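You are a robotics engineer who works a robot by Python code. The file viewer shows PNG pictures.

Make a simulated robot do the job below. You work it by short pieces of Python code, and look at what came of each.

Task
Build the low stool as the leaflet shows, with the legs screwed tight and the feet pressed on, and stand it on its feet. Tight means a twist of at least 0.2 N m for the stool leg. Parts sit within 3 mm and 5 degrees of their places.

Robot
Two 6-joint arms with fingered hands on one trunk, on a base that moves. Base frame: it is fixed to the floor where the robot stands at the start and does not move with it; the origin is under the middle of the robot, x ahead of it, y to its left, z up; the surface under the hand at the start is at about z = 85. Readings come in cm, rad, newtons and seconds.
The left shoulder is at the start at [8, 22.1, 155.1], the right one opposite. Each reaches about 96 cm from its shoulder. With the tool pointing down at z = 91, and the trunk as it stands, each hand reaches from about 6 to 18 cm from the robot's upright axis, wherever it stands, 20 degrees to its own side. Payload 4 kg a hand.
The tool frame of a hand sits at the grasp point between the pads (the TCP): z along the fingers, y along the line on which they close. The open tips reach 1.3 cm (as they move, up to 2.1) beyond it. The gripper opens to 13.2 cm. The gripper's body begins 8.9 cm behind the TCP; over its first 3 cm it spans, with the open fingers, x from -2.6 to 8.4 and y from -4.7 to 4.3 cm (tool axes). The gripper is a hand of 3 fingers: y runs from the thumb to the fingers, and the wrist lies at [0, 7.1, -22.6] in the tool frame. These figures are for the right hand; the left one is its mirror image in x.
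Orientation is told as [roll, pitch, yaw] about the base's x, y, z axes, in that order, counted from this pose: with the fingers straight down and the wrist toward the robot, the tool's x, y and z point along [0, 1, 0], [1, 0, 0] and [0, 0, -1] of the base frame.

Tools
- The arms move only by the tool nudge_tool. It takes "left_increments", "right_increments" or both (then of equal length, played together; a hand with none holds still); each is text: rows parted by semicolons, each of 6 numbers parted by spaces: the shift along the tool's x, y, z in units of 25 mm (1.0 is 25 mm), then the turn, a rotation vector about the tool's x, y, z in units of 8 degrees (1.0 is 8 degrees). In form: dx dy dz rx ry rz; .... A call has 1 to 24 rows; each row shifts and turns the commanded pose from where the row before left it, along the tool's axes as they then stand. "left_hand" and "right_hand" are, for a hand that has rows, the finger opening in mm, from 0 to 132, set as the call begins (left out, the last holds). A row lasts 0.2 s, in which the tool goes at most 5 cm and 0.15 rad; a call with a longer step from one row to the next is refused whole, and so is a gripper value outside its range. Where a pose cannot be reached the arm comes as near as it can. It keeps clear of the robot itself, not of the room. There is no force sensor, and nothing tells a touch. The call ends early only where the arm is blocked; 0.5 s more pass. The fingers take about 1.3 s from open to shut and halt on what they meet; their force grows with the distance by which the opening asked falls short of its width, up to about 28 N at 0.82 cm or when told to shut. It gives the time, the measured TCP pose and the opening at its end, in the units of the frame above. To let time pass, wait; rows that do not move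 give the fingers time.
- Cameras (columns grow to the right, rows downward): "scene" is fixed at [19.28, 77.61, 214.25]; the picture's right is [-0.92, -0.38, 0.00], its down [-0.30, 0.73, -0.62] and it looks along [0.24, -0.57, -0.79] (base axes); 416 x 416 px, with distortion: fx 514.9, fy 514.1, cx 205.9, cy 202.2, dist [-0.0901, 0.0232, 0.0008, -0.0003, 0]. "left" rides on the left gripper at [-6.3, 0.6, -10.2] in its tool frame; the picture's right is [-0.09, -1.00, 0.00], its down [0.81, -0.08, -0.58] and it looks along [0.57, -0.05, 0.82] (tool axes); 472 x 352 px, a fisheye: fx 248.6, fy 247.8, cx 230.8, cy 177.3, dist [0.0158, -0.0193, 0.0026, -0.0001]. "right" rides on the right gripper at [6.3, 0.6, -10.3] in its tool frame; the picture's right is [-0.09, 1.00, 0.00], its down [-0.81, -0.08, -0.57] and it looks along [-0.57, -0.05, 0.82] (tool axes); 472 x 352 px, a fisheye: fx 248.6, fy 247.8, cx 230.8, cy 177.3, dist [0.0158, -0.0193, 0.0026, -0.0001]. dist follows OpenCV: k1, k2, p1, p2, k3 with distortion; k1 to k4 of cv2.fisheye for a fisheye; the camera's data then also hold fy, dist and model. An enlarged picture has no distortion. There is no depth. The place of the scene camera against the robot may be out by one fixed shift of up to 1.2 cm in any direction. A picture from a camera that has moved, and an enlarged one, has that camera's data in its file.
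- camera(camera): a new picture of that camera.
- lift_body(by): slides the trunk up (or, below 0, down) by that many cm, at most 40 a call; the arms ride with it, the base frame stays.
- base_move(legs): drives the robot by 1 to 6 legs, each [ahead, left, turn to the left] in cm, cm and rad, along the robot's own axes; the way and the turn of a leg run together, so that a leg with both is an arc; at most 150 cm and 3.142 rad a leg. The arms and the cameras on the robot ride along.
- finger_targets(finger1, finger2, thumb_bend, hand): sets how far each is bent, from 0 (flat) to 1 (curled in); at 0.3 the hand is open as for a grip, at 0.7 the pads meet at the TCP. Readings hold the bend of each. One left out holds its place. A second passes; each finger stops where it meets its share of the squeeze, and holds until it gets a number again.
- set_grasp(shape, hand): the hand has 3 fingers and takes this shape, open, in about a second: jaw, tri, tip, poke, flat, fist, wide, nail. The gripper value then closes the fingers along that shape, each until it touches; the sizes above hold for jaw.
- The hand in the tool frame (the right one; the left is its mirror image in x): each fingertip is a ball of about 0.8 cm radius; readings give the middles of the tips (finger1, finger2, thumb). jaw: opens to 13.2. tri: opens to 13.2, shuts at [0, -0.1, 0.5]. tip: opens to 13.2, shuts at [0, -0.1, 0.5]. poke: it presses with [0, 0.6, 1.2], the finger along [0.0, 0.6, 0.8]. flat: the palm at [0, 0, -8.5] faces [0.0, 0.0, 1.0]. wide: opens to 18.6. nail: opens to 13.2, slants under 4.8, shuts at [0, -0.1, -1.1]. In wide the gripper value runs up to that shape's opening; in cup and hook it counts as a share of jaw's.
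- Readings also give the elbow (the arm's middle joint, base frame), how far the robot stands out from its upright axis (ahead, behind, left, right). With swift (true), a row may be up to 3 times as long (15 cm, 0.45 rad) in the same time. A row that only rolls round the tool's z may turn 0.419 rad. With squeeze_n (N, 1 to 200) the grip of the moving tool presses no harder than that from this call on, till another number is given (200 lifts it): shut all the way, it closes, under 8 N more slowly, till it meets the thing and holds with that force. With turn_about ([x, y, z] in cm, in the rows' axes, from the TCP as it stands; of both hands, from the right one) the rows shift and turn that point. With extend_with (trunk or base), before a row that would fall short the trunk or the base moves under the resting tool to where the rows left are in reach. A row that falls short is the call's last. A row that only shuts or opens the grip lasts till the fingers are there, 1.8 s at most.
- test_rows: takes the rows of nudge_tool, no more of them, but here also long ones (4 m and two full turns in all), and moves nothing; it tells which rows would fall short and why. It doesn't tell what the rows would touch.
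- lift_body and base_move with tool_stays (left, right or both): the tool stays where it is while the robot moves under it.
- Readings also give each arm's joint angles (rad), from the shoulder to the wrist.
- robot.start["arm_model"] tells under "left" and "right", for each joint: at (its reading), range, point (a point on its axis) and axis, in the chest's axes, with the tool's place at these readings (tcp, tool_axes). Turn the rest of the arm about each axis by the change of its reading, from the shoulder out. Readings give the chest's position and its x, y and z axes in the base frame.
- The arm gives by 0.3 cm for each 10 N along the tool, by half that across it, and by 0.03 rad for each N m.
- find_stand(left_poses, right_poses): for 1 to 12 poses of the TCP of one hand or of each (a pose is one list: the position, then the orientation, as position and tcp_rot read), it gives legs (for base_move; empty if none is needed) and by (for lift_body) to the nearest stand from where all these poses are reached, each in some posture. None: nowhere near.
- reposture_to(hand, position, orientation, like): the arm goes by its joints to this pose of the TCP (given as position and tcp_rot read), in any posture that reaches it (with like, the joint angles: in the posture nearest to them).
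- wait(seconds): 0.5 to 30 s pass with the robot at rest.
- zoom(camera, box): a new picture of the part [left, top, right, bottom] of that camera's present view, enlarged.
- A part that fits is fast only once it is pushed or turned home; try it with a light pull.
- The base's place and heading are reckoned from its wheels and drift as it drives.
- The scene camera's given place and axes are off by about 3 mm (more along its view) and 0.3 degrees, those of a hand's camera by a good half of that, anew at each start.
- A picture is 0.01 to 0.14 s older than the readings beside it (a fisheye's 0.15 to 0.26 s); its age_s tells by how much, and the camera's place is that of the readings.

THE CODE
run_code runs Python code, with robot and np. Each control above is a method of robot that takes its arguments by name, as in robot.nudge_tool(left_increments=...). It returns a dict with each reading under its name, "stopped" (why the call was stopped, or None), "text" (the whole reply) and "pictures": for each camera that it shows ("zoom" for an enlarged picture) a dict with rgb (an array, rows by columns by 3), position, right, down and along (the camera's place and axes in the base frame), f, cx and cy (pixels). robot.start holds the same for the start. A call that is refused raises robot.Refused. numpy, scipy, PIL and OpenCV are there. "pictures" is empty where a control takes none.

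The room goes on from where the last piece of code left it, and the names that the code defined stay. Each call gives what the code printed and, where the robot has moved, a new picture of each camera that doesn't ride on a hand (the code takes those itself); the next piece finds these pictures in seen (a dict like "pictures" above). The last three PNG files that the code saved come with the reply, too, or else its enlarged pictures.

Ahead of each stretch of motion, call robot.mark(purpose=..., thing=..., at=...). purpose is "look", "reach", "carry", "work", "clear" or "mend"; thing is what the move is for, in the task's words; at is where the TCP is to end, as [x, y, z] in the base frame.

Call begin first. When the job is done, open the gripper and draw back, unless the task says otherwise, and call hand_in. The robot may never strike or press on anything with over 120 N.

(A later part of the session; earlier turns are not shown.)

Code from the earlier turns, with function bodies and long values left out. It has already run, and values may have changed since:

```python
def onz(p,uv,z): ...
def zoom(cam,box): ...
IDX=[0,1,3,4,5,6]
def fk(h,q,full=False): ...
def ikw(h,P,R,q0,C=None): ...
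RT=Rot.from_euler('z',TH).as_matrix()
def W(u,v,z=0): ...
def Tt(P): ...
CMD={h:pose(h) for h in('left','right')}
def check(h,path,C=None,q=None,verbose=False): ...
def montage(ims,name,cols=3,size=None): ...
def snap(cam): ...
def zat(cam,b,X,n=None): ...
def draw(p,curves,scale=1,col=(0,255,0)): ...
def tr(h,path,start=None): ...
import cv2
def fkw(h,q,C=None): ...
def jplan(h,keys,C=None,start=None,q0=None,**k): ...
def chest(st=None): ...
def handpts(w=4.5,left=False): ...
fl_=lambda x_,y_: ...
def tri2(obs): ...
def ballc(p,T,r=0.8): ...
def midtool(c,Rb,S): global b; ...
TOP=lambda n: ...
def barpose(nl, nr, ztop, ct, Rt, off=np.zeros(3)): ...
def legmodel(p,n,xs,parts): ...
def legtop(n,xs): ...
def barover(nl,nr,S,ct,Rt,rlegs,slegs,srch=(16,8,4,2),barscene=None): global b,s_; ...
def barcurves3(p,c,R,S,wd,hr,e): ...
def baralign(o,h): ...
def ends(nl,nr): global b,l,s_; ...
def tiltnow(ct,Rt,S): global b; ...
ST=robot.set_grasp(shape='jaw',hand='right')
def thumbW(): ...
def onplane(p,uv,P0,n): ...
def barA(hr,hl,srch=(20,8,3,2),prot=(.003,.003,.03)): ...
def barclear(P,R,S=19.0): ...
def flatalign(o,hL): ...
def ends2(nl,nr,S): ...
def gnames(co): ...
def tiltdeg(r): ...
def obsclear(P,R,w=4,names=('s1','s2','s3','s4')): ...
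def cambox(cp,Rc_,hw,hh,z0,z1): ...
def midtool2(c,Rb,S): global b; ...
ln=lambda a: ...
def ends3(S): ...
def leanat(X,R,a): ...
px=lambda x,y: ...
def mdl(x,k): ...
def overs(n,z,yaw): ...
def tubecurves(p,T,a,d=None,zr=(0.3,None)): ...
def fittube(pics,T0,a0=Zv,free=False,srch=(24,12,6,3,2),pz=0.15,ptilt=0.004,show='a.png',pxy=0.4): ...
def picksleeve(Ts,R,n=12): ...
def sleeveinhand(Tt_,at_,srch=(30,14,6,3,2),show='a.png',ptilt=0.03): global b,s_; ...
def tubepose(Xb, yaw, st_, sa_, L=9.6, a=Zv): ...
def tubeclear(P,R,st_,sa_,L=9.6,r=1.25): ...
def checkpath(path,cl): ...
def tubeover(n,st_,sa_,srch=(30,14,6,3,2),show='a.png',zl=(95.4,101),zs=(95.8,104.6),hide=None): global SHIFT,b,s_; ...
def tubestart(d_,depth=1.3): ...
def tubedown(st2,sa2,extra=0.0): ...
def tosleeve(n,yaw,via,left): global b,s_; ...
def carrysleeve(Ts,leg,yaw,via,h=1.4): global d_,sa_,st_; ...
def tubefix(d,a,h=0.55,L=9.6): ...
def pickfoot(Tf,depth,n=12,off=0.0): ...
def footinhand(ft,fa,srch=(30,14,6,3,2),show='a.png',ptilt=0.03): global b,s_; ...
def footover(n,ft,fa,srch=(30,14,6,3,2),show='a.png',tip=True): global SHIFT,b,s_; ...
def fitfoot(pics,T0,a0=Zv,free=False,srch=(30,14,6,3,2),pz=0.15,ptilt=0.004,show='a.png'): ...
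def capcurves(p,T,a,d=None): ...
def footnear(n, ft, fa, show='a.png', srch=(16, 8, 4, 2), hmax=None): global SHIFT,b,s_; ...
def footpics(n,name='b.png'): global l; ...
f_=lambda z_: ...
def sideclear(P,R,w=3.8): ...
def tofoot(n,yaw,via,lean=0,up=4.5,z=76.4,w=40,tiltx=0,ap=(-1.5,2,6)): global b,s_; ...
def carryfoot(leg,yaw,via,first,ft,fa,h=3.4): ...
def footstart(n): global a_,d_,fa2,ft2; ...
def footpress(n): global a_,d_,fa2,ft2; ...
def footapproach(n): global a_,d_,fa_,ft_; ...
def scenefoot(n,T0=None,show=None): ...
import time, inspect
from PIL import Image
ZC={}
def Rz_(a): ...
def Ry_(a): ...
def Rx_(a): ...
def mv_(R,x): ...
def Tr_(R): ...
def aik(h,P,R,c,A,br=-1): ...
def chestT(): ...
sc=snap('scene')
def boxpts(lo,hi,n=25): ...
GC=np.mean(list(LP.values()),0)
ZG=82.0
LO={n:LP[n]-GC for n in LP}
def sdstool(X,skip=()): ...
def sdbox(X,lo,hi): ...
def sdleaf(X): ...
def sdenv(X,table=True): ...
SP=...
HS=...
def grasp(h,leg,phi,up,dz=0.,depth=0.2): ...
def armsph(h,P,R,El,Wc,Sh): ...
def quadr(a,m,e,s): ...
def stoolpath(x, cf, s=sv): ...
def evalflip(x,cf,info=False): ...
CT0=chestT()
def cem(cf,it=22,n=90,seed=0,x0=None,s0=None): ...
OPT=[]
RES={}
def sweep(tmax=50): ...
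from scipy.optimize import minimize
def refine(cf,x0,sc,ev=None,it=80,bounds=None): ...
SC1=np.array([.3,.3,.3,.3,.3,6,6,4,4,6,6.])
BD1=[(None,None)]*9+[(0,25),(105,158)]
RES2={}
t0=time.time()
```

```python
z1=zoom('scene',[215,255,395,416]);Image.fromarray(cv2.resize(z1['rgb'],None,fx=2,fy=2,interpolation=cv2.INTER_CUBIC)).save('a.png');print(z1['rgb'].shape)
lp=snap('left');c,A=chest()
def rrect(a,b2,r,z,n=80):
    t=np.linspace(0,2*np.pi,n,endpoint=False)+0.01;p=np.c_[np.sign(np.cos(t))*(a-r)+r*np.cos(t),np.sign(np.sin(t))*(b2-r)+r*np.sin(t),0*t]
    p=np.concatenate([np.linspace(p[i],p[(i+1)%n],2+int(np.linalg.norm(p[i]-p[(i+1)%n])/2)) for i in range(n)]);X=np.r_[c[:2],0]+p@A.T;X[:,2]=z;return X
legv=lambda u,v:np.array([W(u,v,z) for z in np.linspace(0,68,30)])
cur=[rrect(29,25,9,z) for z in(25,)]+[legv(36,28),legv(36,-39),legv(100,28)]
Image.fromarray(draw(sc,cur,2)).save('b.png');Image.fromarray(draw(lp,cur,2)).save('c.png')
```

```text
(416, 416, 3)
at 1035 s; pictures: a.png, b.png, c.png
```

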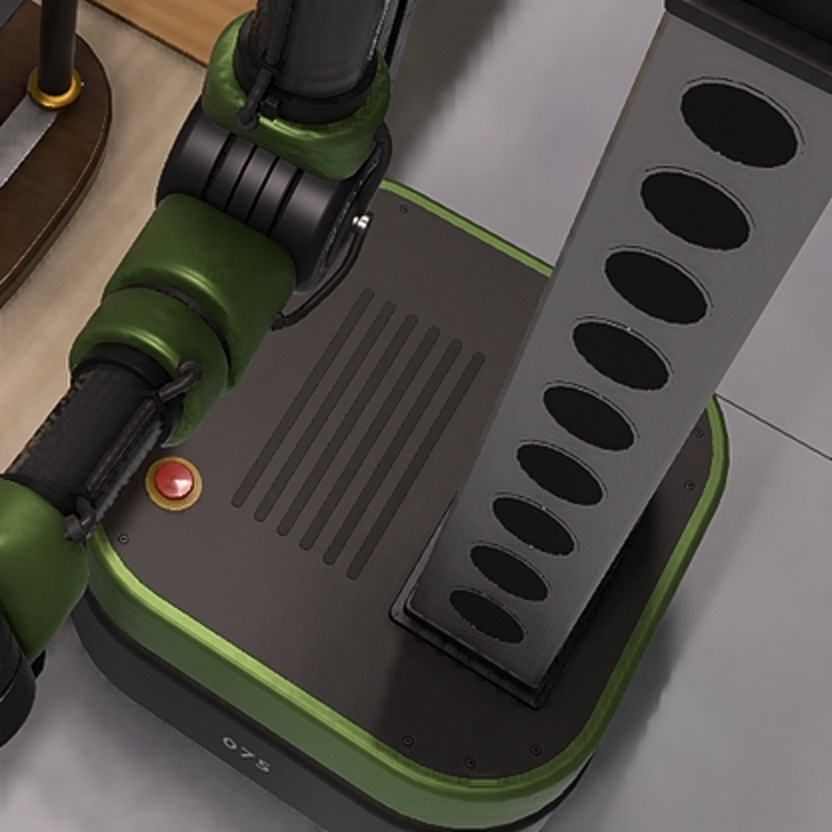

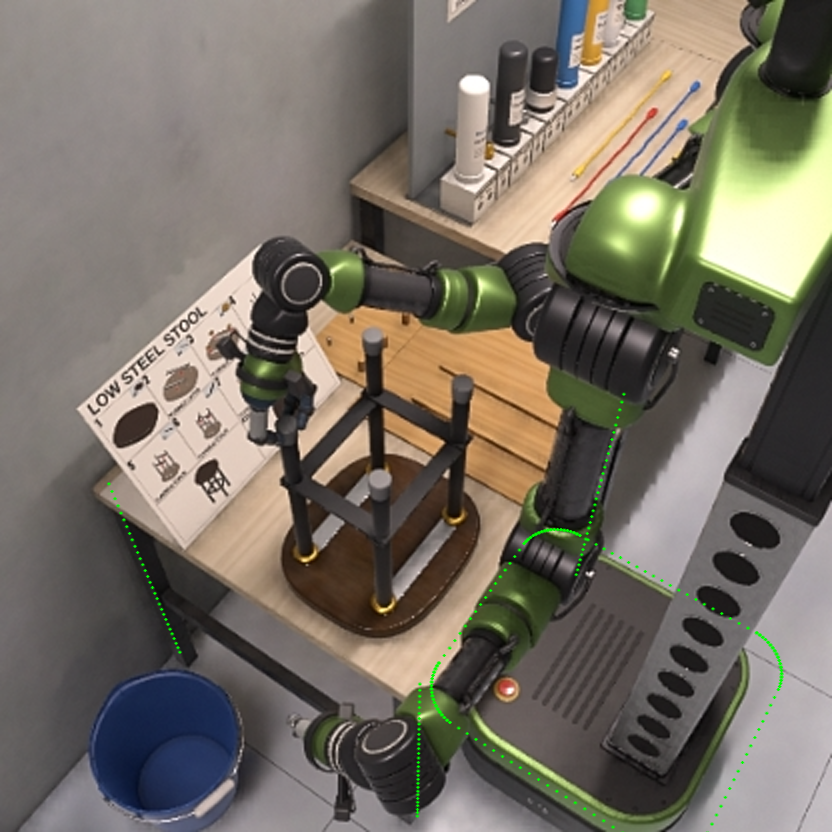

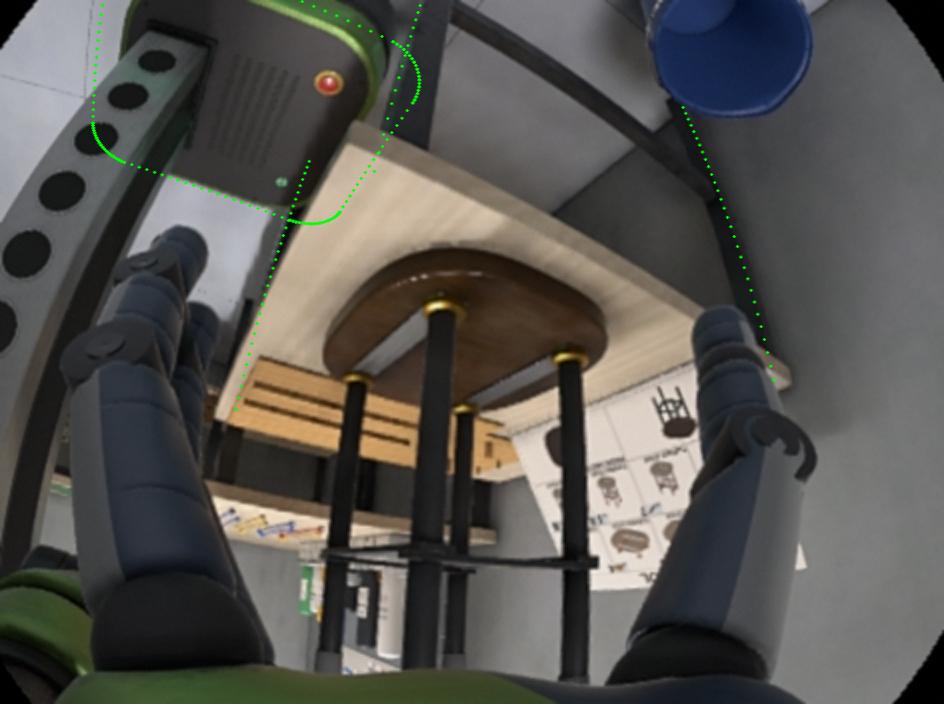

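```python
NS=21;sv=np.linspace(0,1,NS)
def bez(p,s):
    n=len(p)-1;from math import comb
    return sum(comb(n,i)*p[i]*s**i*(1-s)**(n-i) for i in range(n+1))
NM='phL phR ps0 ps1 ps2 ps3 u1 u2 u3 v1 v2 v3 z1 z2 cz de bu bv by L0 L1 u0 v0'.split();IX={n:i for i,n in enumerate(NM)}
def stoolpath2(x,cf,s=sv):
    d=LO[cf['far']]-LO[cf['near']];p=lambda n:x[:,IX[n]:IX[n]+1];ad=np.arctan2(d[1],d[0])+p('de');o=0*ad
    th=cf['sg']*np.pi*s+o;psi=bez([p('ps0'),p('ps1'),p('ps2'),p('ps3')],s)
    Rs=Rz_(psi+ad)@Ry_(th)@Rz_(-ad);ze=70+107.1-ZG
    G=np.stack([bez([GC[0]+p('u0'),p('u1'),p('u2'),p('u3')],s),bez([GC[1]+p('v0'),p('v1'),p('v2'),p('v3')],s),bez([ZG+4+p('L0'),p('z1'),p('z2'),ze+2+p('L1')],s)],-1)
    G0=np.stack([GC[0]+o,GC[1]+o,ZG+o],-1);Ge=np.stack([p('u3'),p('v3'),ze+o],-1);I=Rz_(o)
    cz=np.concatenate([p('cz'),p('cz'),p('cz')+p('L0')+0*th,p('cz')+p('L0')-p('L1'),p('cz')+p('L0')-p('L1')],1)
    return np.concatenate([G0,G0,G,Ge,Ge],1),np.concatenate([I,I,Rs,Rs[:,-1:],Rs[:,-1:]],1),cz
OBS=np.array([[35,24],[35,29],[40,24],[50,25],[60,25],[35,-36],[35,-40],[25,-45],[22,-50]])
WT=dict(de=3.0,mg=0.3,base=0.001,L=0.002)
def evalflip2(x,cf,info=False):
    G,Rs,cz=stoolpath2(x,cf);p=lambda n:x[:,IX[n]]
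    c=np.stack([p('bu')[:,None]+0*cz,p('bv')[:,None]+0*cz,cz],-1);A0=(Rz_(p('by'))@CT0[1])[:,None]
    cost=0;S={};inf={};hg=lambda v:np.maximum(v,0)
    for i,h in enumerate(('left','right')):
        leg=cf[h];pg,Rg=grasp(h,leg,x[:,i],cf['up'][i]);R=Rs@Rg[:,None];P=G+mv_(Rs,pg[:,None])
        P[:,0]-=6*R[:,0,:,2];P[:,-1]-=6*R[:,-1,:,2]
        q,El,Wc,Sh,ex=aik(h,P,R,c,A0,cf['br'][i]);q=np.unwrap(q,axis=1);rg=ZC[h]['rg'][IDX]
        m=np.minimum(q-rg[:,0],rg[:,1]-q);m[...,2]-=0.2*(q[...,2]<1)
        cost=cost+(hg(WT['mg']-m)**2).sum((1,2))*10+(hg(0.5-np.abs(q[...,4]))**2).sum(1)*10+(ex**2).sum(1)*0.3+0.1*(np.diff(q,axis=1)**2).sum((1,2))
        X,r=armsph(h,P,R,El,Wc,Sh);S[h]=(X,r)
        de=sdenv(X)-r;Xs=(X-G[...,None,:])@Rs;ds=sdstool(Xs[...,7:,:])-r[7:];dh=sdstool(Xs[:,1,:7],skip=(leg,))-r[:7]
        cost=cost+0.05*((hg(3.5-de)**2).sum((1,2))+(hg(4-ds)**2).sum((1,2))+8*(hg(2.5-dh)**2).sum(1))
        if info: inf[h]=dict(m=m[0].min(0).round(2),j6=np.abs(q[0,:,4]).min().round(2),env=de.min().round(1),st=ds.min().round(1),hand=dh.min().round(1),q0=q[0,1].round(2),q1=q[0,-2].round(2))
    dd=np.linalg.norm(S['left'][0][...,7:,None,:]-S['right'][0][...,None,7:,:],axis=-1)-S['left'][1][7:,None]-S['right'][1][7:]
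    Xp=G[...,None,:]+SP@Tr_(Rs);dp=sdenv(Xp[:,3:-3]);dc=sdbox((Xp-c[...,None,:])@A0,[-30,-32,2],[17,32,40])
    fe=Xp[:,-1,-4:];ft=np.minimum(np.minimum(fe[...,0]-33,31-fe[...,1]),fe[...,1]+6.7)
    ob=(OBS-np.stack([p('bu'),p('bv')],-1)[:,None])@Rz_(p('by'))[:,:2,:2];qb=np.abs(ob)-19;db=np.linalg.norm(hg(qb),axis=-1)+np.minimum(qb.max(-1),0)-10
    cost=cost+0.05*((hg(4-dd)**2).sum((1,2,3))+(hg(3.5-dp)**2).sum((1,2))+(hg(5-dc)**2).sum((1,2))+5*(hg(4-ft)**2).sum(1)+10*(hg(2-db)**2).sum(1))
    cost=cost+0.5*(p('ps0')**2+(p('ps1')-p('ps0'))**2+(p('ps2')-p('ps1'))**2+(p('ps3')-p('ps2'))**2)+0.005*(np.diff(G,axis=1)**2).sum((1,2))*0.3+0.002*((p('u3')-GC[0])**2+(p('v3')-GC[1])**2)
    cost=cost+WT['de']*np.sin(p('de'))**2+WT['base']*((p('bu')-16)**2+(p('bv')+8.8)**2+(30*p('by'))**2)+WT['L']*(p('L0')**2+p('L1')**2)+0.01*(p('u0')**2+p('v0')**2)
    if info: inf.update(aa=dd.min().round(1),se=dp.min().round(1),ft=ft.min().round(1),base=db.min().round(1),ch=dc.min().round(1));return cost[0],inf
    return cost
SC2=np.array([.3,.3,.3,.6,.6,.3,10,10,5,10,10,5,10,10,6,.3,6,6,.2,6,6,4,4])
BD2=[(None,None)]*23;BD2[IX['L0']]=(0,25);BD2[IX['L1']]=(0,25);BD2[IX['cz']]=(100,158);BD2[IX['bu']]=(-10,17)
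def init2(cf,rs):
    d=LO[cf['far']]-LO[cf['near']];ad=np.arctan2(d[1],d[0])
    by=rs.uniform(0,0.6);de=rs.uniform(-.8,.8);ps=by-ad-de
    ps=(ps+np.pi/2)%np.pi-np.pi/2
    return np.array([by+1.57+rs.uniform(-.3,.8),by-1.57-rs.uniform(-.3,.8),ps/3,ps,ps,ps*rs.uniform(0,1.3),55,55,53.5,10,10,12.6,100,108,125,de,rs.uniform(0,10),rs.uniform(-20,0),by,4,2,0,0])
def show(cf,x):
    f,inf=evalflip2(x[None],cf,True);print(cf,round(f,2));print('  ',{n:round(float(v),2) for n,v in zip(NM,x)});print('    ',str(inf).replace('np.float64','').replace('array',''))
RES3={};rs_=np.random.RandomState(1)
def sweep3(keys,tmax=52):
    t0=time.time()
    for k in keys:
        if k in RES3: continue
        cf=OPT[k];X=np.array([init2(cf,rs_) for _ in range(120)]);f=evalflip2(X,cf)
        RES3[k]=refine(cf,X[f.argmin()],SC2,evalflip2,it=30,bounds=BD2)
        if time.time()-t0>tmax:break
    print(len(RES3),[(k,round(RES3[k][0],1)) for k in sorted(RES3,key=lambda k:RES3[k][0])[:14]])
sweep3(range(128))
```

```text
26 [(12, np.float64(3.3)), (4, np.float64(4.6)), (20, np.float64(4.7)), (13, np.float64(5.8)), (0, np.float64(7.2)), (22, np.float64(7.5)), (6, np.float64(7.6)), (8, np.float64(7.7)), (14, np.float64(8.2)), (15, np.float64(8.6)), (16, np.float64(10.1)), (21, np.float64(10.4)), (23, np.float64(11.1)), (18, np.float64(11.6))]
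at 1035 s; pictures: none, as the robot has not moved
```

```python
sweep3(range(128))
```

```text
52 [(12, np.float64(3.3)), (36, np.float64(4.2)), (4, np.float64(4.6)), (20, np.float64(4.7)), (44, np.float64(4.9)), (40, np.float64(5.2)), (45, np.float64(5.4)), (13, np.float64(5.8)), (47, np.float64(5.9)), (38, np.float64(6.4)), (0, np.float64(7.2)), (22, np.float64(7.5)), (6, np.float64(7.6)), (8, np.float64(7.7))]
at 1035 s; pictures: none, as the robot has not moved
```

```python
sweep3(range(128))
```

```text
79 [(12, np.float64(3.3)), (36, np.float64(4.2)), (68, np.float64(4.5)), (76, np.float64(4.5)), (4, np.float64(4.6)), (20, np.float64(4.7)), (44, np.float64(4.9)), (78, np.float64(5.1)), (40, np.float64(5.2)), (45, np.float64(5.4)), (77, np.float64(5.7)), (54, np.float64(5.8)), (70, np.float64(5.8)), (13, np.float64(5.8))]
at 1035 s; pictures: none, as the robot has not moved
```

```python
RES4={};t0=time.time()
for k in [12,36,68,76,4,20,44,78,40,45,13]:
    RES4[k]=refine(OPT[k],RES3[k][1],SC2,evalflip2,it=70,bounds=BD2)
    if time.time()-t0>52:break
for k in sorted(RES4,key=lambda k:RES4[k][0])[:7]: print(k);show(OPT[k],RES4[k][1])
```

```text
12
{'near': 'FR', 'far': 'BL', 'left': 'BL', 'right': 'FR', 'sg': -1, 'up': (1, 1), 'br': (-1, -1)} 3.17
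   {'phL': 2.54, 'phR': -2.13, 'ps0': 0.01, 'ps1': -0.07, 'ps2': -0.24, 'ps3': -0.44, 'u1': 57.36, 'u2': 48.21, 'u3': 49.21, 'v1': 0.29, 'v2': 7.0, 'v3': 10.51, 'z1': 110.08, 'z2': 126.56, 'cz': 118.89, 'de': -0.45, 'bu': 1.54, 'bv': -2.58, 'by': 0.28, 'L0': 0.67, 'L1': 9.39, 'u0': 0.16, 'v0': -0.05}
     {'left': {'m': ([1.59, 1.34, 0.46, 1.1 , 0.16, 0.51]), 'j6': (1.67), 'env': (5.9), 'st': (5.1), 'hand': (2.2), 'q0': ([ 0.16,  0.26,  1.37,  1.58, -1.73,  0.06]), 'q1': ([ 0.15,  0.34,  1.92,  1.74, -1.77, -2.43])}, 'right': {'m': ([1.46, 0.71, 0.45, 0.97, 0.16, 0.13]), 'j6': (1.63), 'env': (1.5), 'st': (3.7), 'hand': (6.8), 'q0': ([ 0.19, -0.35,  2.02,  1.58, -1.63,  0.1 ]), 'q1': ([ 0.13,  0.74,  1.23,  1.63, -1.71, -2.73])}, 'aa': (26.2), 'se': (3.4), 'ft': (3.9), 'base': (10.4), 'ch': (6.6)}
40
{'near': 'FR', 'far': 'BL', 'left': 'BL', 'right': 'FR', 'sg': 1, 'up': (1, 1), 'br': (1, 1)} 3.78
   {'phL': 2.54, 'phR': -2.03, 'ps0': -0.02, 'ps1': -0.1, 'ps2': -0.24, 'ps3': -0.19, 'u1': 70.97, 'u2': 61.57, 'u3': 49.7, 'v1': 10.35, 'v2': 7.6, 'v3': 10.56, 'z1': 105.7, 'z2': 126.32, 'cz': 137.0, 'de': 2.6, 'bu': 4.5, 'bv': -2.8, 'by': 0.28, 'L0': 0.0, 'L1': 8.6, 'u0': 0.87, 'v0': -0.42}
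     {'left': {'m': ([1.56, 1.23, 0.27, 1.13, 0.14, 0.28]), 'j6': (1.72), 'env': (7.5), 'st': (5.2), 'hand': (2.3), 'q0': ([ 0.19,  0.45,  0.51, -1.69,  1.73,  2.52]), 'q1': ([ 0.18,  0.07,  1.72, -1.52,  1.79,  0.23])}, 'right': {'m': ([1.43, 0.85, 0.29, 1.11, 0.07, 0.17]), 'j6': (1.68), 'env': (1.5), 'st': (3.0), 'hand': (6.7), 'q0': ([ 0.2 , -0.24,  1.37, -1.64,  1.72,  2.7 ]), 'q1': ([ 0.12,  0.6 ,  0.94, -1.57,  1.68, -0.03])}, 'aa': (26.2), 'se': (3.5), 'ft': (3.7), 'base': (7.7), 'ch': (24.2)}
36
{'near': 'FR', 'far': 'BL', 'left': 'FR', 'right': 'BL', 'sg': -1, 'up': (1, 1), 'br': (1, 1)} 4.13
   {'phL': 3.1, 'phR': -1.29, 'ps0': -0.1, 'ps1': -0.5, 'ps2': -0.51, 'ps3': -0.45, 'u1': 63.98, 'u2': 67.7, 'u3': 52.77, 'v1': 37.54, 'v2': 4.8, 'v3': 13.28, 'z1': 100.62, 'z2': 110.44, 'cz': 134.03, 'de': 0.17, 'bu': 17.0, 'bv': -10.88, 'by': 0.53, 'L0': 0.0, 'L1': 2.95, 'u0': 0.65, 'v0': 2.15}
     {'left': {'m': ([1.24, 0.42, 0.71, 1.05, 0.26, 0.23]), 'j6': (0.79), 'env': (7.5), 'st': (2.9), 'hand': (6.7), 'q0': ([-0.59, -0.6 ,  1.7 , -1.05,  0.79,  2.46]), 'q1': ([ 0.15,  0.33,  1.29, -1.58,  1.43,  0.06])}, 'right': {'m': ([1.72, 1.09, 0.25, 1.05, 0.01, 0.2 ]), 'j6': (1.57), 'env': (0.6), 'st': (1.7), 'hand': (1.6), 'q0': ([-0.1 ,  0.52,  0.48, -1.77,  1.88,  2.54]), 'q1': ([-0.05, -0.06,  1.78, -1.55,  1.67,  0.16])}, 'aa': (26.2), 'se': (3.3), 'ft': (8.2), 'base': (1.8), 'ch': (22.8)}
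20
{'near': 'FL', 'far': 'BR', 'left': 'FL', 'right': 'BR', 'sg': -1, 'up': (1, 1), 'br': (-1, -1)} 4.14
   {'phL': 2.15, 'phR': -2.55, 'ps0': 0.02, 'ps1': 0.1, 'ps2': 0.28, 'ps3': 0.52, 'u1': 62.45, 'u2': 50.64, 'u3': 48.89, 'v1': 25.91, 'v2': 15.61, 'v3': 13.88, 'z1': 98.14, 'z2': 123.19, 'cz': 114.57, 'de': 0.45, 'bu': -0.01, 'bv': 27.0, 'by': -0.31, 'L0': 0.0, 'L1': 7.31, 'u0': 0.19, 'v0': 0.27}
     {'left': {'m': ([1.35, 0.74, 0.32, 0.93, 0.12, 0.2 ]), 'j6': (1.65), 'env': (5.7), 'st': (3.7), 'hand': (6.8), 'q0': ([ 0.3 , -0.33,  2.13,  1.59, -1.67,  0.23]), 'q1': ([ 0.19,  0.77,  1.27,  1.64, -1.72, -2.66])}, 'right': {'m': ([1.68, 1.38, 0.61, 1.09, 0.17, 0.53]), 'j6': (1.65), 'env': (1.5), 'st': (5.4), 'hand': (2.5), 'q0': ([ 0.08,  0.31,  1.42,  1.59, -1.69,  0.17]), 'q1': ([ 0.08,  0.45,  1.84,  1.75, -1.77, -2.4 ])}, 'aa': (26.2), 'se': (3.5), 'ft': (3.9), 'base': (3.7), 'ch': (10.6)}
76
{'near': 'FR', 'far': 'BL', 'left': 'BL', 'right': 'FR', 'sg': -1, 'up': (1, 1), 'br': (1, -1)} 4.21
   {'phL': 2.53, 'phR': -2.07, 'ps0': -0.03, 'ps1': -0.08, 'ps2': -0.23, 'ps3': -0.46, 'u1': 78.89, 'u2': 48.58, 'u3': 49.43, 'v1': 4.49, 'v2': 6.87, 'v3': 10.55, 'z1': 106.65, 'z2': 136.93, 'cz': 127.82, 'de': -0.42, 'bu': 0.87, 'bv': -6.72, 'by': 0.47, 'L0': 0.0, 'L1': 14.64, 'u0': 2.43, 'v0': 0.15}
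     {'left': {'m': ([1.71, 1.37, 0.27, 1.14, 0.15, 0.19]), 'j6': (1.68), 'env': (7.5), 'st': (5.2), 'hand': (2.4), 'q0': ([-0.  ,  0.63,  0.51, -1.66,  1.75,  2.7 ]), 'q1': ([-0.  ,  0.43,  1.69, -1.44,  1.78,  0.56])}, 'right': {'m': ([1.29, 0.73, 0.71, 1.02, 0.13, 0.14]), 'j6': (1.6), 'env': (1.5), 'st': (3.4), 'hand': (6.7), 'q0': ([ 0.34, -0.35,  1.75,  1.56, -1.65, -0.17]), 'q1': ([ 0.29,  0.64,  1.31,  1.61, -1.66, -2.75])}, 'aa': (26.2), 'se': (3.4), 'ft': (3.8), 'base': (12.6), 'ch': (15.8)}
68
{'near': 'FR', 'far': 'BL', 'left': 'FR', 'right': 'BL', 'sg': -1, 'up': (1, 1), 'br': (1, -1)} 4.28
   {'phL': 3.14, 'phR': -1.28, 'ps0': -0.16, 'ps1': -0.55, 'ps2': -0.56, 'ps3': -0.54, 'u1': 64.07, 'u2': 69.88, 'u3': 53.79, 'v1': 33.43, 'v2': 3.07, 'v3': 11.63, 'z1': 101.78, 'z2': 102.77, 'cz': 132.15, 'de': 0.17, 'bu': 16.5, 'bv': -11.02, 'by': 0.49, 'L0': 0.0, 'L1': 8.72, 'u0': -0.78, 'v0': -0.09}
     {'left': {'m': ([1.02, 0.38, 0.63, 1.08, 0.26, 0.22]), 'j6': (0.61), 'env': (6.5), 'st': (2.9), 'hand': (6.7), 'q0': ([-0.64, -0.64,  1.78, -0.97,  0.68,  2.42]), 'q1': ([ 0.13,  0.4 ,  1.41, -1.6 ,  1.48,  0.25])}, 'right': {'m': ([1.72, 1.12, 0.3 , 1.19, 0.  , 0.23]), 'j6': (1.56), 'env': (0.6), 'st': (2.1), 'hand': (1.7), 'q0': ([-0.14,  0.53,  0.54,  1.39, -1.89, -0.53]), 'q1': ([-0.04, -0.04,  1.98,  1.6 , -1.63, -2.76])}, 'aa': (26.2), 'se': (3.4), 'ft': (9.6), 'base': (1.7), 'ch': (18.6)}
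4
{'near': 'FR', 'far': 'BL', 'left': 'FR', 'right': 'BL', 'sg': -1, 'up': (1, 1), 'br': (-1, -1)} 4.48
   {'phL': 3.06, 'phR': -1.28, 'ps0': -0.22, 'ps1': -0.59, 'ps2': -0.64, 'ps3': -0.35, 'u1': 63.45, 'u2': 74.21, 'u3': 50.55, 'v1': 13.4, 'v2': 15.96, 'v3': 12.37, 'z1': 101.21, 'z2': 121.19, 'cz': 127.26, 'de': 0.16, 'bu': 16.97, 'bv': -10.54, 'by': 0.44, 'L0': 0.0, 'L1': 4.84, 'u0': 0.47, 'v0': -0.14}
     {'left': {'m': ([1.39, 0.29, 0.49, 0.91, 0.26, 0.21]), 'j6': (0.79), 'env': (7.5), 'st': (2.8), 'hand': (6.7), 'q0': ([-0.48, -0.72,  1.97,  1.91, -0.79, -0.46]), 'q1': ([ 0.31,  0.16,  1.79,  1.49, -1.38, -2.76])}, 'right': {'m': ([ 1.68,  1.17,  0.57,  1.19, -0.03,  0.25]), 'j6': (1.58), 'env': (0.6), 'st': (2.4), 'hand': (1.7), 'q0': ([-0.18,  0.42,  0.89,  1.47, -1.92, -0.28]), 'q1': ([-0.15,  0.02,  1.96,  1.64, -1.72, -2.73])}, 'aa': (23.9), 'se': (3.5), 'ft': (5.5), 'base': (1.7), 'ch': (14.7)}
at 1035 s; pictures: none, as the robot has not moved
```

```python
cf=OPT[12];xb=RES4[12][1].copy();VAR={}
def variant(name,fix,x0=None,it=70,**w):
    old=dict(WT);WT.update(w);bd=list(BD2);x=(xb if x0 is None else x0).copy()
    for n,v_ in fix.items():
        lo,hi=v_ if isinstance(v_,tuple) else (v_,v_+1e-6);bd[IX[n]]=(lo,hi);x[IX[n]]=np.clip(x[IX[n]],lo,hi)
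    VAR[name]=refine(cf,x,SC2,evalflip2,it=it,bounds=bd)[1];print(name);show(cf,VAR[name]);WT.update(old)
variant('nobase',dict(bu=16,bv=-8.8,by=0),it=100)
variant('de0',dict(de=0.),it=100)
variant('de25',dict(de=-0.25),it=100)
variant('noL',dict(L0=0.,L1=0.),it=100)
variant('straight back',dict(by=0.,bv=-8.8),it=100)
```

```text
nobase
{'near': 'FR', 'far': 'BL', 'left': 'BL', 'right': 'FR', 'sg': -1, 'up': (1, 1), 'br': (-1, -1)} 20.56
   {'phL': 2.66, 'phR': -1.82, 'ps0': 0.01, 'ps1': -0.27, 'ps2': -0.45, 'ps3': -0.42, 'u1': 87.54, 'u2': 82.66, 'u3': 53.6, 'v1': 1.96, 'v2': -10.84, 'v3': 9.99, 'z1': 121.04, 'z2': 142.7, 'cz': 117.21, 'de': -0.37, 'bu': 16.0, 'bv': -8.8, 'by': 0.0, 'L0': 4.72, 'L1': 5.99, 'u0': 4.05, 'v0': -3.04}
     {'left': {'m': ([ 0.79,  1.  ,  0.25,  0.9 , -0.24,  0.56]), 'j6': (1.7), 'env': (1.0), 'st': (3.9), 'hand': (0.8), 'q0': ([ 0.89, -0.14,  1.89,  1.67, -2.06,  0.21]), 'q1': ([ 0.81, -0.04,  2.23,  1.94, -2.03, -2.43])}, 'right': {'m': ([1.45, 0.73, 0.45, 1.18, 0.19, 0.14]), 'j6': (1.43), 'env': (1.5), 'st': (3.7), 'hand': (6.7), 'q0': ([-0.42, -0.33,  2.05,  1.58, -1.61,  0.15]), 'q1': ([-0.31,  0.58,  1.34,  1.52, -1.43, -2.78])}, 'aa': (24.9), 'se': (3.5), 'ft': (3.0), 'base': (-1.8), 'ch': (9.4)}
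de0
{'near': 'FR', 'far': 'BL', 'left': 'BL', 'right': 'FR', 'sg': -1, 'up': (1, 1), 'br': (-1, -1)} 4.92
   {'phL': 2.57, 'phR': -2.0, 'ps0': -0.03, 'ps1': -0.27, 'ps2': -1.12, 'ps3': -1.26, 'u1': 72.38, 'u2': 67.89, 'u3': 49.7, 'v1': -18.72, 'v2': -15.26, 'v3': 10.68, 'z1': 106.49, 'z2': 164.44, 'cz': 117.41, 'de': 0.0, 'bu': -2.4, 'bv': -9.28, 'by': 0.51, 'L0': 2.26, 'L1': 10.13, 'u0': 0.88, 'v0': -0.04}
     {'left': {'m': ([1.35, 0.5 , 0.26, 1.15, 0.15, 0.32]), 'j6': (1.69), 'env': (7.5), 'st': (3.8), 'hand': (1.8), 'q0': ([-0.04,  0.63,  0.84,  1.55, -1.73, -0.1 ]), 'q1': ([-0.05,  0.59,  1.52,  1.7 , -1.79, -2.58])}, 'right': {'m': ([1.27, 0.8 , 0.46, 0.66, 0.14, 0.14]), 'j6': (1.52), 'env': (1.5), 'st': (2.5), 'hand': (6.7), 'q0': ([ 0.35, -0.27,  2.  ,  1.59, -1.68,  0.16]), 'q1': ([ 0.31,  0.76,  1.22,  1.59, -1.61, -2.73])}, 'aa': (22.2), 'se': (3.4), 'ft': (3.8), 'base': (12.7), 'ch': (14.9)}
de25
{'near': 'FR', 'far': 'BL', 'left': 'BL', 'right': 'FR', 'sg': -1, 'up': (1, 1), 'br': (-1, -1)} 3.67
   {'phL': 2.55, 'phR': -2.08, 'ps0': -0.02, 'ps1': -0.27, 'ps2': -0.68, 'ps3': -0.81, 'u1': 88.88, 'u2': 58.57, 'u3': 49.42, 'v1': -14.61, 'v2': -2.31, 'v3': 10.59, 'z1': 111.15, 'z2': 145.45, 'cz': 118.38, 'de': -0.25, 'bu': -0.34, 'bv': -5.52, 'by': 0.4, 'L0': 1.41, 'L1': 9.54, 'u0': 0.64, 'v0': -0.38}
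     {'left': {'m': ([1.55, 0.89, 0.57, 1.13, 0.17, 0.42]), 'j6': (1.63), 'env': (7.5), 'st': (4.1), 'hand': (2.1), 'q0': ([ 0.05,  0.43,  1.14,  1.57, -1.73,  0.  ]), 'q1': ([ 0.04,  0.46,  1.74,  1.72, -1.78, -2.5 ])}, 'right': {'m': ([1.38, 0.74, 0.44, 0.83, 0.15, 0.14]), 'j6': (1.64), 'env': (1.5), 'st': (3.1), 'hand': (6.8), 'q0': ([ 0.28, -0.33,  2.01,  1.58, -1.65,  0.12]), 'q1': ([ 0.23,  0.73,  1.24,  1.62, -1.67, -2.74])}, 'aa': (26.0), 'se': (3.4), 'ft': (3.8), 'base': (12.9), 'ch': (17.2)}
noL
{'near': 'FR', 'far': 'BL', 'left': 'BL', 'right': 'FR', 'sg': -1, 'up': (1, 1), 'br': (-1, -1)} 4.08
   {'phL': 2.39, 'phR': -2.26, 'ps0': -0.03, 'ps1': -0.26, 'ps2': -0.51, 'ps3': -0.61, 'u1': 50.12, 'u2': 44.58, 'u3': 45.39, 'v1': -8.83, 'v2': -8.53, 'v3': 7.97, 'z1': 114.47, 'z2': 130.97, 'cz': 111.77, 'de': -0.59, 'bu': -5.16, 'bv': 8.13, 'by': 0.02, 'L0': 0.0, 'L1': 0.0, 'u0': 0.07, 'v0': -0.21}
     {'left': {'m': ([1.52, 1.29, 0.62, 1.11, 0.13, 0.42]), 'j6': (1.69), 'env': (5.4), 'st': (7.4), 'hand': (3.6), 'q0': ([ 0.24,  0.31,  1.52,  1.6 , -1.7 ,  0.26]), 'q1': ([ 0.14,  0.4 ,  1.77,  1.74, -1.81, -2.51])}, 'right': {'m': ([1.48, 1.  , 0.43, 0.91, 0.13, 0.14]), 'j6': (1.66), 'env': (1.5), 'st': (3.9), 'hand': (6.8), 'q0': ([ 0.16, -0.08,  1.98,  1.63, -1.72,  0.34]), 'q1': ([ 0.18,  0.68,  1.29,  1.63, -1.7 , -2.74])}, 'aa': (26.2), 'se': (3.2), 'ft': (3.9), 'base': (11.5), 'ch': (8.0)}
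straight back
{'near': 'FR', 'far': 'BL', 'left': 'BL', 'right': 'FR', 'sg': -1, 'up': (1, 1), 'br': (-1, -1)} 5.99
   {'phL': 2.57, 'phR': -1.9, 'ps0': 0.03, 'ps1': -0.18, 'ps2': -0.32, 'ps3': -0.58, 'u1': 76.49, 'u2': 44.61, 'u3': 48.3, 'v1': 4.96, 'v2': -20.83, 'v3': 9.94, 'z1': 115.13, 'z2': 125.46, 'cz': 114.63, 'de': -0.42, 'bu': -4.45, 'bv': -8.8, 'by': 0.0, 'L0': 0.0, 'L1': 9.8, 'u0': 1.04, 'v0': -0.7}
     {'left': {'m': ([1.19, 1.34, 0.48, 0.94, 0.03, 0.59]), 'j6': (1.71), 'env': (1.9), 'st': (5.1), 'hand': (1.9), 'q0': ([ 0.57,  0.34,  1.38,  1.61, -1.83,  0.16]), 'q1': ([ 0.54,  0.52,  1.81,  1.91, -1.91, -2.32])}, 'right': {'m': ([1.62, 1.09, 0.51, 1.15, 0.19, 0.11]), 'j6': (1.38), 'env': (1.5), 'st': (3.9), 'hand': (6.7), 'q0': ([-0.24,  0.14,  1.65,  1.6 , -1.7 ,  0.22]), 'q1': ([-0.2 ,  0.95,  1.  ,  1.5 , -1.38, -2.76])}, 'aa': (26.2), 'se': (3.4), 'ft': (3.5), 'base': (10.1), 'ch': (12.6)}
at 1035 s; pictures: none, as the robot has not moved
```

```python
SP[:,2]+=ZG-81.3;ZG=81.3
src=inspect.getsource(evalflip2).replace("0.005*(np.diff(G,axis=1)**2).sum((1,2))*0.3","0.008*(np.diff(G[:,2:-2],axis=1)**2).sum((1,2))").replace("hg(4-ft)","hg(5-ft)").replace("hg(3.5-de)","hg(3.5-de-2.0*(np.arange(len(r))==7))")
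exec(src)
fx=dict(ps0=0.,u0=0.,v0=0.,L0=0.)
variant('A',dict(fx,de=-0.25),x0=VAR['de25'],it=120,mg=0.25)
variant('B',dict(fx,de=-0.35),x0=VAR['de25'],it=120,mg=0.25)
for n in 'AB':
    G,Rs,cz=stoolpath2(VAR[n][None],cf);print(G[0,::2].round(1).tolist())
sc=snap('scene')
print('tall table leg foot',Tt(onz(sc,[357,180],0)))
montage([zoom('scene',[170,150,300,280]),zoom('scene',[300,100,416,216]),zoom('right',[0,60,292,352]),zoom('right',[200,80,472,352])],'a.png',2,520)
```

```text
A
{'near': 'FR', 'far': 'BL', 'left': 'BL', 'right': 'FR', 'sg': -1, 'up': (1, 1), 'br': (-1, -1)} 3.09
   {'phL': 2.58, 'phR': -1.91, 'ps0': 0.0, 'ps1': 0.01, 'ps2': -0.39, 'ps3': -0.68, 'u1': 63.65, 'u2': 51.0, 'u3': 51.09, 'v1': 3.92, 'v2': 5.0, 'v3': 11.87, 'z1': 109.25, 'z2': 121.52, 'cz': 121.08, 'de': -0.25, 'bu': 0.35, 'bv': -11.01, 'by': 0.49, 'L0': 0.0, 'L1': 11.09, 'u0': 0.0, 'v0': 0.0}
     {'left': {'m': ([1.73, 1.41, 0.56, 1.14, 0.13, 0.38]), 'j6': (1.73), 'env': (6.8), 'st': (2.8), 'hand': (1.8), 'q0': ([ 0.04,  0.58,  0.79,  1.53, -1.78, -0.2 ]), 'q1': ([ 0.05,  0.54,  1.63,  1.71, -1.78, -2.53])}, 'right': {'m': ([1.42, 0.82, 0.59, 1.01, 0.11, 0.16]), 'j6': (1.54), 'env': (0.8), 'st': (2.9), 'hand': (6.0), 'q0': ([ 0.25, -0.26,  1.86,  1.58, -1.7 ,  0.03]), 'q1': ([ 0.22,  0.76,  1.22,  1.56, -1.54, -2.73])}, 'aa': (26.2), 'se': (3.3), 'ft': (4.9), 'base': (9.3), 'ch': (12.9)}
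B
{'near': 'FR', 'far': 'BL', 'left': 'BL', 'right': 'FR', 'sg': -1, 'up': (1, 1), 'br': (-1, -1)} 2.51
   {'phL': 2.56, 'phR': -2.01, 'ps0': 0.0, 'ps1': 0.02, 'ps2': -0.28, 'ps3': -0.55, 'u1': 57.91, 'u2': 50.89, 'u3': 50.77, 'v1': 4.29, 'v2': 9.19, 'v3': 11.78, 'z1': 111.15, 'z2': 116.49, 'cz': 120.93, 'de': -0.35, 'bu': 2.18, 'bv': -6.7, 'by': 0.37, 'L0': 0.0, 'L1': 10.43, 'u0': 0.0, 'v0': 0.0}
     {'left': {'m': ([1.63, 1.43, 0.54, 1.11, 0.13, 0.47]), 'j6': (1.73), 'env': (6.8), 'st': (3.2), 'hand': (2.0), 'q0': ([ 0.12,  0.36,  1.15,  1.56, -1.77, -0.06]), 'q1': ([ 0.13,  0.41,  1.82,  1.74, -1.78, -2.46])}, 'right': {'m': ([1.45, 0.74, 0.52, 1.  , 0.13, 0.15]), 'j6': (1.61), 'env': (0.8), 'st': (3.3), 'hand': (6.0), 'q0': ([ 0.2 , -0.33,  1.92,  1.58, -1.66,  0.02]), 'q1': ([ 0.15,  0.74,  1.24,  1.59, -1.61, -2.73])}, 'aa': (26.2), 'se': (3.5), 'ft': (4.9), 'base': (10.2), 'ch': (9.7)}
[[53.5, 12.6, 81.3], [53.5, 12.6, 85.3], [55.9, 10.3, 92.1], [57.1, 8.6, 98.2], [57.4, 7.3, 103.3], [57.0, 6.6, 107.6], [56.1, 6.4, 110.8], [54.8, 6.7, 112.9], [53.5, 7.4, 113.9], [52.3, 8.5, 113.6], [51.4, 10.0, 111.9], [51.1, 11.9, 108.9], [51.1, 11.9, 95.8]]
[[53.5, 12.6, 81.3], [53.5, 12.6, 85.3], [54.5, 10.5, 92.4], [54.9, 9.1, 98.4], [54.9, 8.3, 103.2], [54.5, 8.0, 106.9], [53.8, 8.1, 109.6], [53.1, 8.6, 111.2], [52.2, 9.2, 111.8], [51.5, 10.1, 111.5], [51.0, 10.9, 110.3], [50.8, 11.8, 108.2], [50.8, 11.8, 95.8]]
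tall table leg foot [  35.75  -118.965    0.   ]
at 1035 s; pictures: a.png
```

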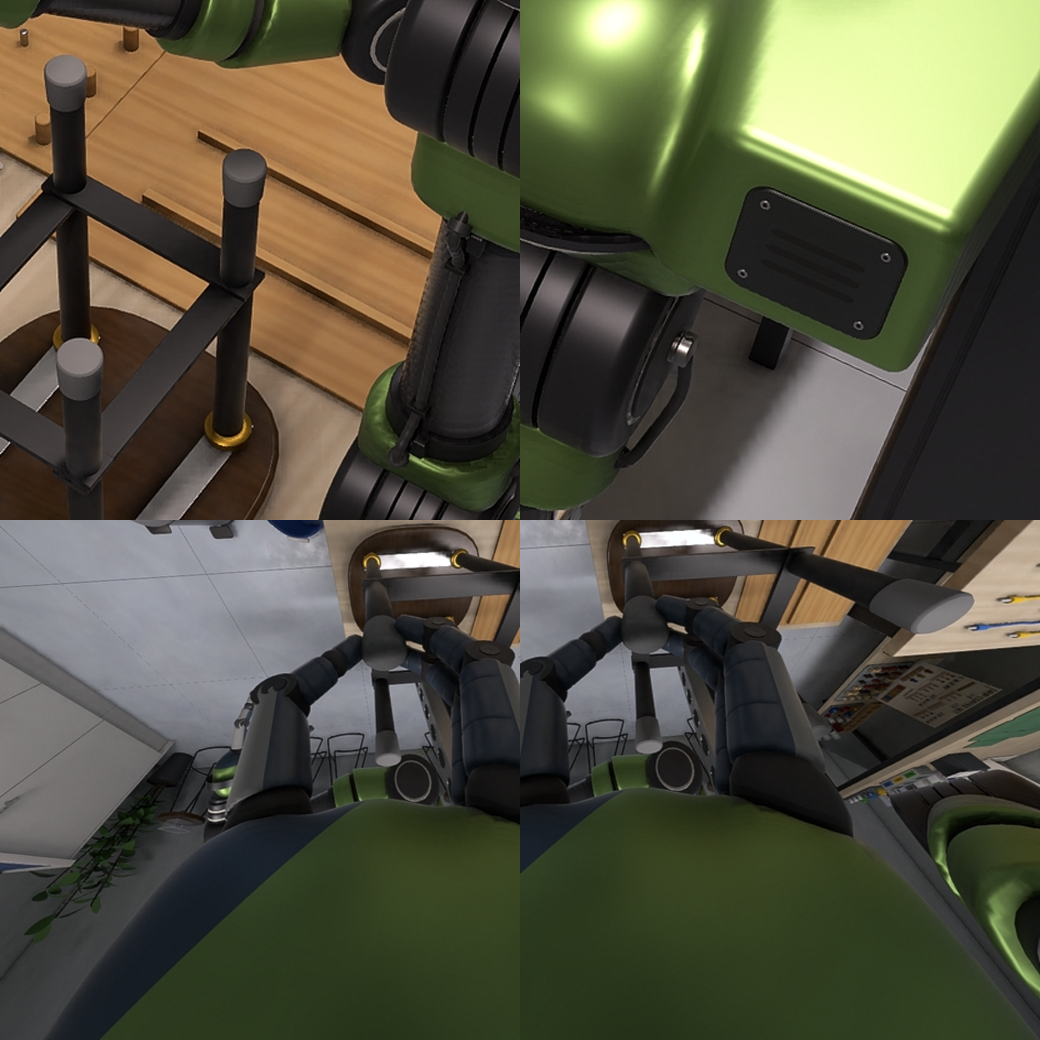

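```python
variant('C',dict(fx,de=-0.28,bv=-8.8),x0=(VAR['A']+VAR['B'])/2,it=120,mg=0.25)
c,A=chest();ims=[]
for h in('right','left'):
    q=np.array(ST[h+'_joint angles']);P,R,pts,ax=fk(h,q,True);wc=c+A@pts[5];a6=A@ax[5];e1=A@ax[4];e2=np.cross(a6,e1)
    z=zat('scene',sc,wc,70);t=np.linspace(0,2*np.pi,40)[:,None]
    im=draw(z,[wc+a6*5.5+4.5*(np.cos(t)*e1+np.sin(t)*e2)],1,(255,0,0));z['rgb']=im
    ims.append(draw(z,[wc-a6*5.5+4.5*(np.cos(t)*e1+np.sin(t)*e2)],1,(0,255,255)))
    print(h,Tt(a6))
montage(ims,'a.png',2,600)
for h,q6 in(('right',[0.2,-0.33,0,1.92,1.58,-1.66,0.02]),('left',[0.12,0.36,0,1.15,1.56,-1.77,-0.06])): print(fk(h,np.array(q6),True)[3][5])
```

```text
C
{'near': 'FR', 'far': 'BL', 'left': 'BL', 'right': 'FR', 'sg': -1, 'up': (1, 1), 'br': (-1, -1)} 2.87
   {'phL': 2.57, 'phR': -1.95, 'ps0': 0.0, 'ps1': 0.01, 'ps2': -0.39, 'ps3': -0.65, 'u1': 62.1, 'u2': 51.63, 'u3': 50.97, 'v1': 3.37, 'v2': 6.77, 'v3': 11.85, 'z1': 110.21, 'z2': 120.11, 'cz': 121.0, 'de': -0.28, 'bu': 1.13, 'bv': -8.8, 'by': 0.43, 'L0': 0.0, 'L1': 10.77, 'u0': 0.0, 'v0': 0.0}
     {'left': {'m': ([1.69, 1.47, 0.64, 1.12, 0.13, 0.43]), 'j6': (1.72), 'env': (6.8), 'st': (2.9), 'hand': (1.9), 'q0': ([ 0.07,  0.46,  0.99,  1.54, -1.77, -0.12]), 'q1': ([ 0.09,  0.48,  1.72,  1.72, -1.78, -2.49])}, 'right': {'m': ([1.43, 0.79, 0.56, 0.99, 0.11, 0.15]), 'j6': (1.57), 'env': (0.8), 'st': (3.0), 'hand': (6.0), 'q0': ([ 0.23, -0.29,  1.89,  1.58, -1.69,  0.03]), 'q1': ([ 0.19,  0.75,  1.23,  1.57, -1.57, -2.73])}, 'aa': (26.2), 'se': (3.3), 'ft': (4.9), 'base': (9.9), 'ch': (11.8)}
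right [ 0.828 -0.423 -0.369]
left [ 0.657 -0.212  0.723]
[ 0.024  0.004 -1.   ]
[ 0.059 -0.003  0.998]
at 1035 s; pictures: a.png
```

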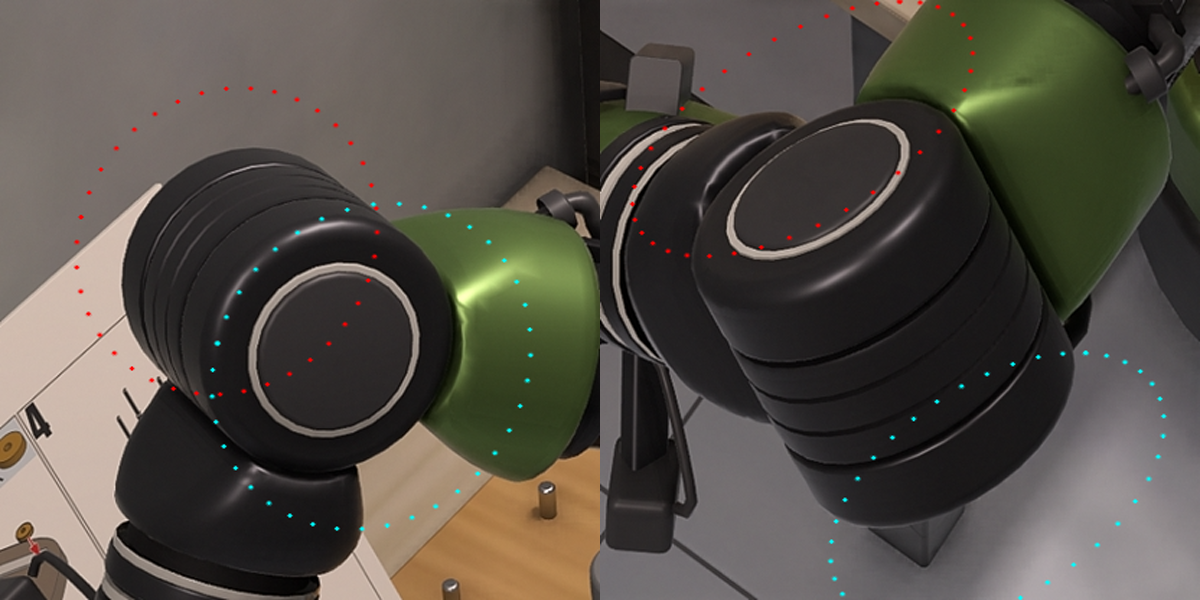

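```python
SP[:,2]+=ZG-80.7;ZG=80.7;HS[7,3]=5.3
exec(src.replace("-2.0*(np.arange(len(r))==7)",""))
variant('C',dict(fx,de=-0.28,bv=-8.8),x0=VAR['C'],it=120,mg=0.25)
xC=VAR['C'];pv=dict(zip(NM,xC));G0=np.r_[GC,ZG]
cN=np.array([pv['bu'],pv['bv'],pv['cz']]);AN=Rz_(np.array(pv['by']))@CT0[1]
def q7_(q): return np.r_[q[:2],0,q[2:]]
PRE={}
for i,h in enumerate(('left','right')):
    pg,Rg=grasp(h,cf[h],np.array(xC[i]),1);P=G0+pg-10*Rg[:,2];q=aik(h,P,Rg,cN,AN)[0];PRE[h]=(P,Rg,q7_(q));print(h,P,q)
def allsph(h,P,R,c,A,w=6.0):
    q,El,Wc,Sh,ex=aik(h,P,R,c,A);X,r=armsph(h,P,R,El,Wc,Sh);hp=handpts(w,h=='left')[:-2]
    return np.r_[P+hp[:,:3]@R.T,X[7:]],np.r_[hp[:,3],r[7:]],q
def clr(h,P,R,c,A,w=6.0):
    X,r,q=allsph(h,P,R,c,A,w);return round(float((sdstool(X-G0)-r).min()),1),round(float((sdenv(X)-r).min()),1),q
def toT(p): return Tt(p[0]),RT.T@p[1]
def toW(P,R): return RT@np.array(P,float),RT@R
P,R=CMD['right'];qp=PRE['right'][2];q0=np.array(ST['right_joint angles'])
k1=(P+[0,0,6.5],R);q1=ikw('right',*k1,q0)[0]
qm=(q1+qp)/2;Pm,Rm=fkw('right',qm);print('mid',Tt(Pm));Pm[2]=max(Pm[2],117);qm=ikw('right',Pm,Rm,qm)[0]
pathA=jplan('right',[list(q1),list(qm),list(qp)],v=4.2,w=0.14);print(len(pathA),check('right',pathA)[:2],tr('right',pathA))
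for p_ in pathA: print(Tt(p_[0]).round(1),*clr('right',*toT(p_),*chestT()))
for f in np.linspace(0,1,6):
    c=CT0[0]+f*(np.r_[cN[:2],CT0[0][2]]-CT0[0]);A=Rz_(np.array(f*pv['by']))@CT0[1];P,R=fkw('right',qp,(c,A));print('base',f,P.round(1),clr('right',P,R,c,A)[:2])
for z in np.linspace(141,cN[2],5):
    c=np.r_[cN[:2],z];P,R=fkw('right',qp,(c,AN));print('trunk',z,clr('right',P,R,c,AN)[:2])
```

```text
C
{'near': 'FR', 'far': 'BL', 'left': 'BL', 'right': 'FR', 'sg': -1, 'up': (1, 1), 'br': (-1, -1)} 3.29
   {'phL': 2.57, 'phR': -1.95, 'ps0': 0.0, 'ps1': 0.01, 'ps2': -0.39, 'ps3': -0.65, 'u1': 61.78, 'u2': 53.27, 'u3': 50.96, 'v1': 3.33, 'v2': 6.74, 'v3': 11.85, 'z1': 110.65, 'z2': 121.28, 'cz': 121.0, 'de': -0.28, 'bu': 1.08, 'bv': -8.8, 'by': 0.44, 'L0': 0.0, 'L1': 10.72, 'u0': 0.0, 'v0': 0.0}
     {'left': {'m': ([1.7 , 1.44, 0.67, 1.12, 0.13, 0.44]), 'j6': (1.72), 'env': (6.2), 'st': (2.6), 'hand': (1.9), 'q0': ([ 0.07,  0.47,  0.95,  1.54, -1.77, -0.15]), 'q1': ([ 0.08,  0.49,  1.72,  1.72, -1.78, -2.48])}, 'right': {'m': ([1.42, 0.79, 0.58, 0.99, 0.11, 0.17]), 'j6': (1.57), 'env': (1.9), 'st': (3.0), 'hand': (5.4), 'q0': ([ 0.24, -0.29,  1.87,  1.58, -1.7 ,  0.01]), 'q1': ([ 0.19,  0.75,  1.24,  1.57, -1.57, -2.71])}, 'aa': (26.2), 'se': (3.4), 'ft': (4.9), 'base': (10.0), 'ch': (11.7)}
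left [52.591 27.537 80.7  ] [ 0.246  0.335  1.166  1.541 -1.949 -0.073]
right [42.012 -6.179 80.7  ] [ 0.606 -0.393  1.946  1.566 -2.062 -0.016]
mid [ 69.129 -11.223  92.941]
22 (-0.072, 0.23) (False, 'right hand would fall short: row 14, 22 (row 14: joint 5 at its end (1 is at the shoulder); short by 2.1 cm and 0.052 rad; the last pose is in reach with the trunk moved by -15.0 cm; with extend_with the robot looks for a place from which the rows are in reach)')
[ 61.3  21.9 108.7] 1.8 28.3 [-0.881  0.794  1.301  0.44  -1.598  2.556]
[ 61.4  22.  111.5] 3.8 29.5 [-0.881  0.833  1.317  0.441 -1.643  2.581]
[ 61.4  20.4 114.7] 6.0 31.1 [-0.862  0.848  1.39   0.472 -1.739  2.581]
[ 62.9  17.2 116.7] 7.4 30.8 [-0.789  0.825  1.494  0.574 -1.804  2.529]
[ 64.6  13.9 118.1] 8.6 29.6 [-0.706  0.797  1.588  0.684 -1.85   2.467]
[ 66.1  10.3 119.3] 10.1 28.5 [-0.619  0.766  1.674  0.794 -1.886  2.4  ]
[ 67.5   6.6 120.1] 11.9 27.6 [-0.529  0.732  1.754  0.905 -1.918  2.325]
[ 68.5   2.7 120.6] 13.4 26.0 [-0.435  0.695  1.827  1.013 -1.946  2.243]
[ 69.4  -1.2 120.7] 14.4 23.6 [-0.338  0.652  1.889  1.116 -1.971  2.152]
[ 70.1  -5.2 120.3] 14.9 19.9 [-0.238  0.605  1.936  1.21  -1.992  2.049]
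[ 70.7  -8.9 119. ] 15.7 15.4 [-0.142  0.553  1.957  1.282 -2.007  1.936]
[ 71.2 -12.3 116.9] 16.3 11.3 [-0.054  0.491  1.958  1.332 -2.018  1.805]
[ 71.1 -15.4 114.2] 17.1 7.7 [ 0.032  0.412  1.957  1.378 -2.028  1.639]
[ 70.3 -18.1 111.3] 18.0 4.8 [ 0.118  0.317  1.957  1.421 -2.037  1.442]
[ 68.7 -20.3 108.4] 19.0 3.9 [ 0.206  0.207  1.956  1.46  -2.045  1.216]
[ 66.7 -21.9 106. ] 20.0 5.7 [ 0.285  0.099  1.955  1.491 -2.051  0.993]
[ 64.4 -23.  104.1] 20.8 8.8 [ 0.357 -0.006  1.954  1.516 -2.055  0.778]
[ 62.  -23.6 102.8] 21.5 10.4 [ 0.424 -0.108  1.952  1.535 -2.058  0.569]
[ 59.4 -23.9 101.8] 22.0 11.8 [ 0.488 -0.206  1.95   1.549 -2.06   0.367]
[ 57.  -24.  101.2] 22.4 10.1 [ 0.544 -0.295  1.949  1.559 -2.061  0.185]
[ 55.3 -23.8 101. ] 22.1 8.4 [ 0.582 -0.357  1.947  1.565 -2.061  0.058]
[ 54.2 -23.7 100.9] 21.9 7.5 [ 0.604 -0.393  1.946  1.567 -2.061 -0.016]
base 0.0 [ 54.2 -23.7 100.9] (21.9, 7.5)
base 0.2 [ 52.4 -20.3 100.9] (18.7, 7.6)
base 0.4 [ 50.3 -16.8 100.9] (15.2, 7.9)
base 0.6000000000000001 [ 47.8 -13.3 100.9] (11.8, 8.9)
base 0.8 [ 45.1  -9.7 100.9] (9.2, 10.6)
base 1.0 [ 42.   -6.1 100.9] (7.9, 12.7)
trunk 141.0 (7.9, 12.6)
trunk 135.99995390967482 (7.4, 9.5)
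trunk 130.99990781934963 (7.6, 7.6)
trunk 125.99986172902442 (7.9, 6.9)
trunk 120.99981563869923 (6.7, 1.9)
at 1035 s; pictures: scene
```

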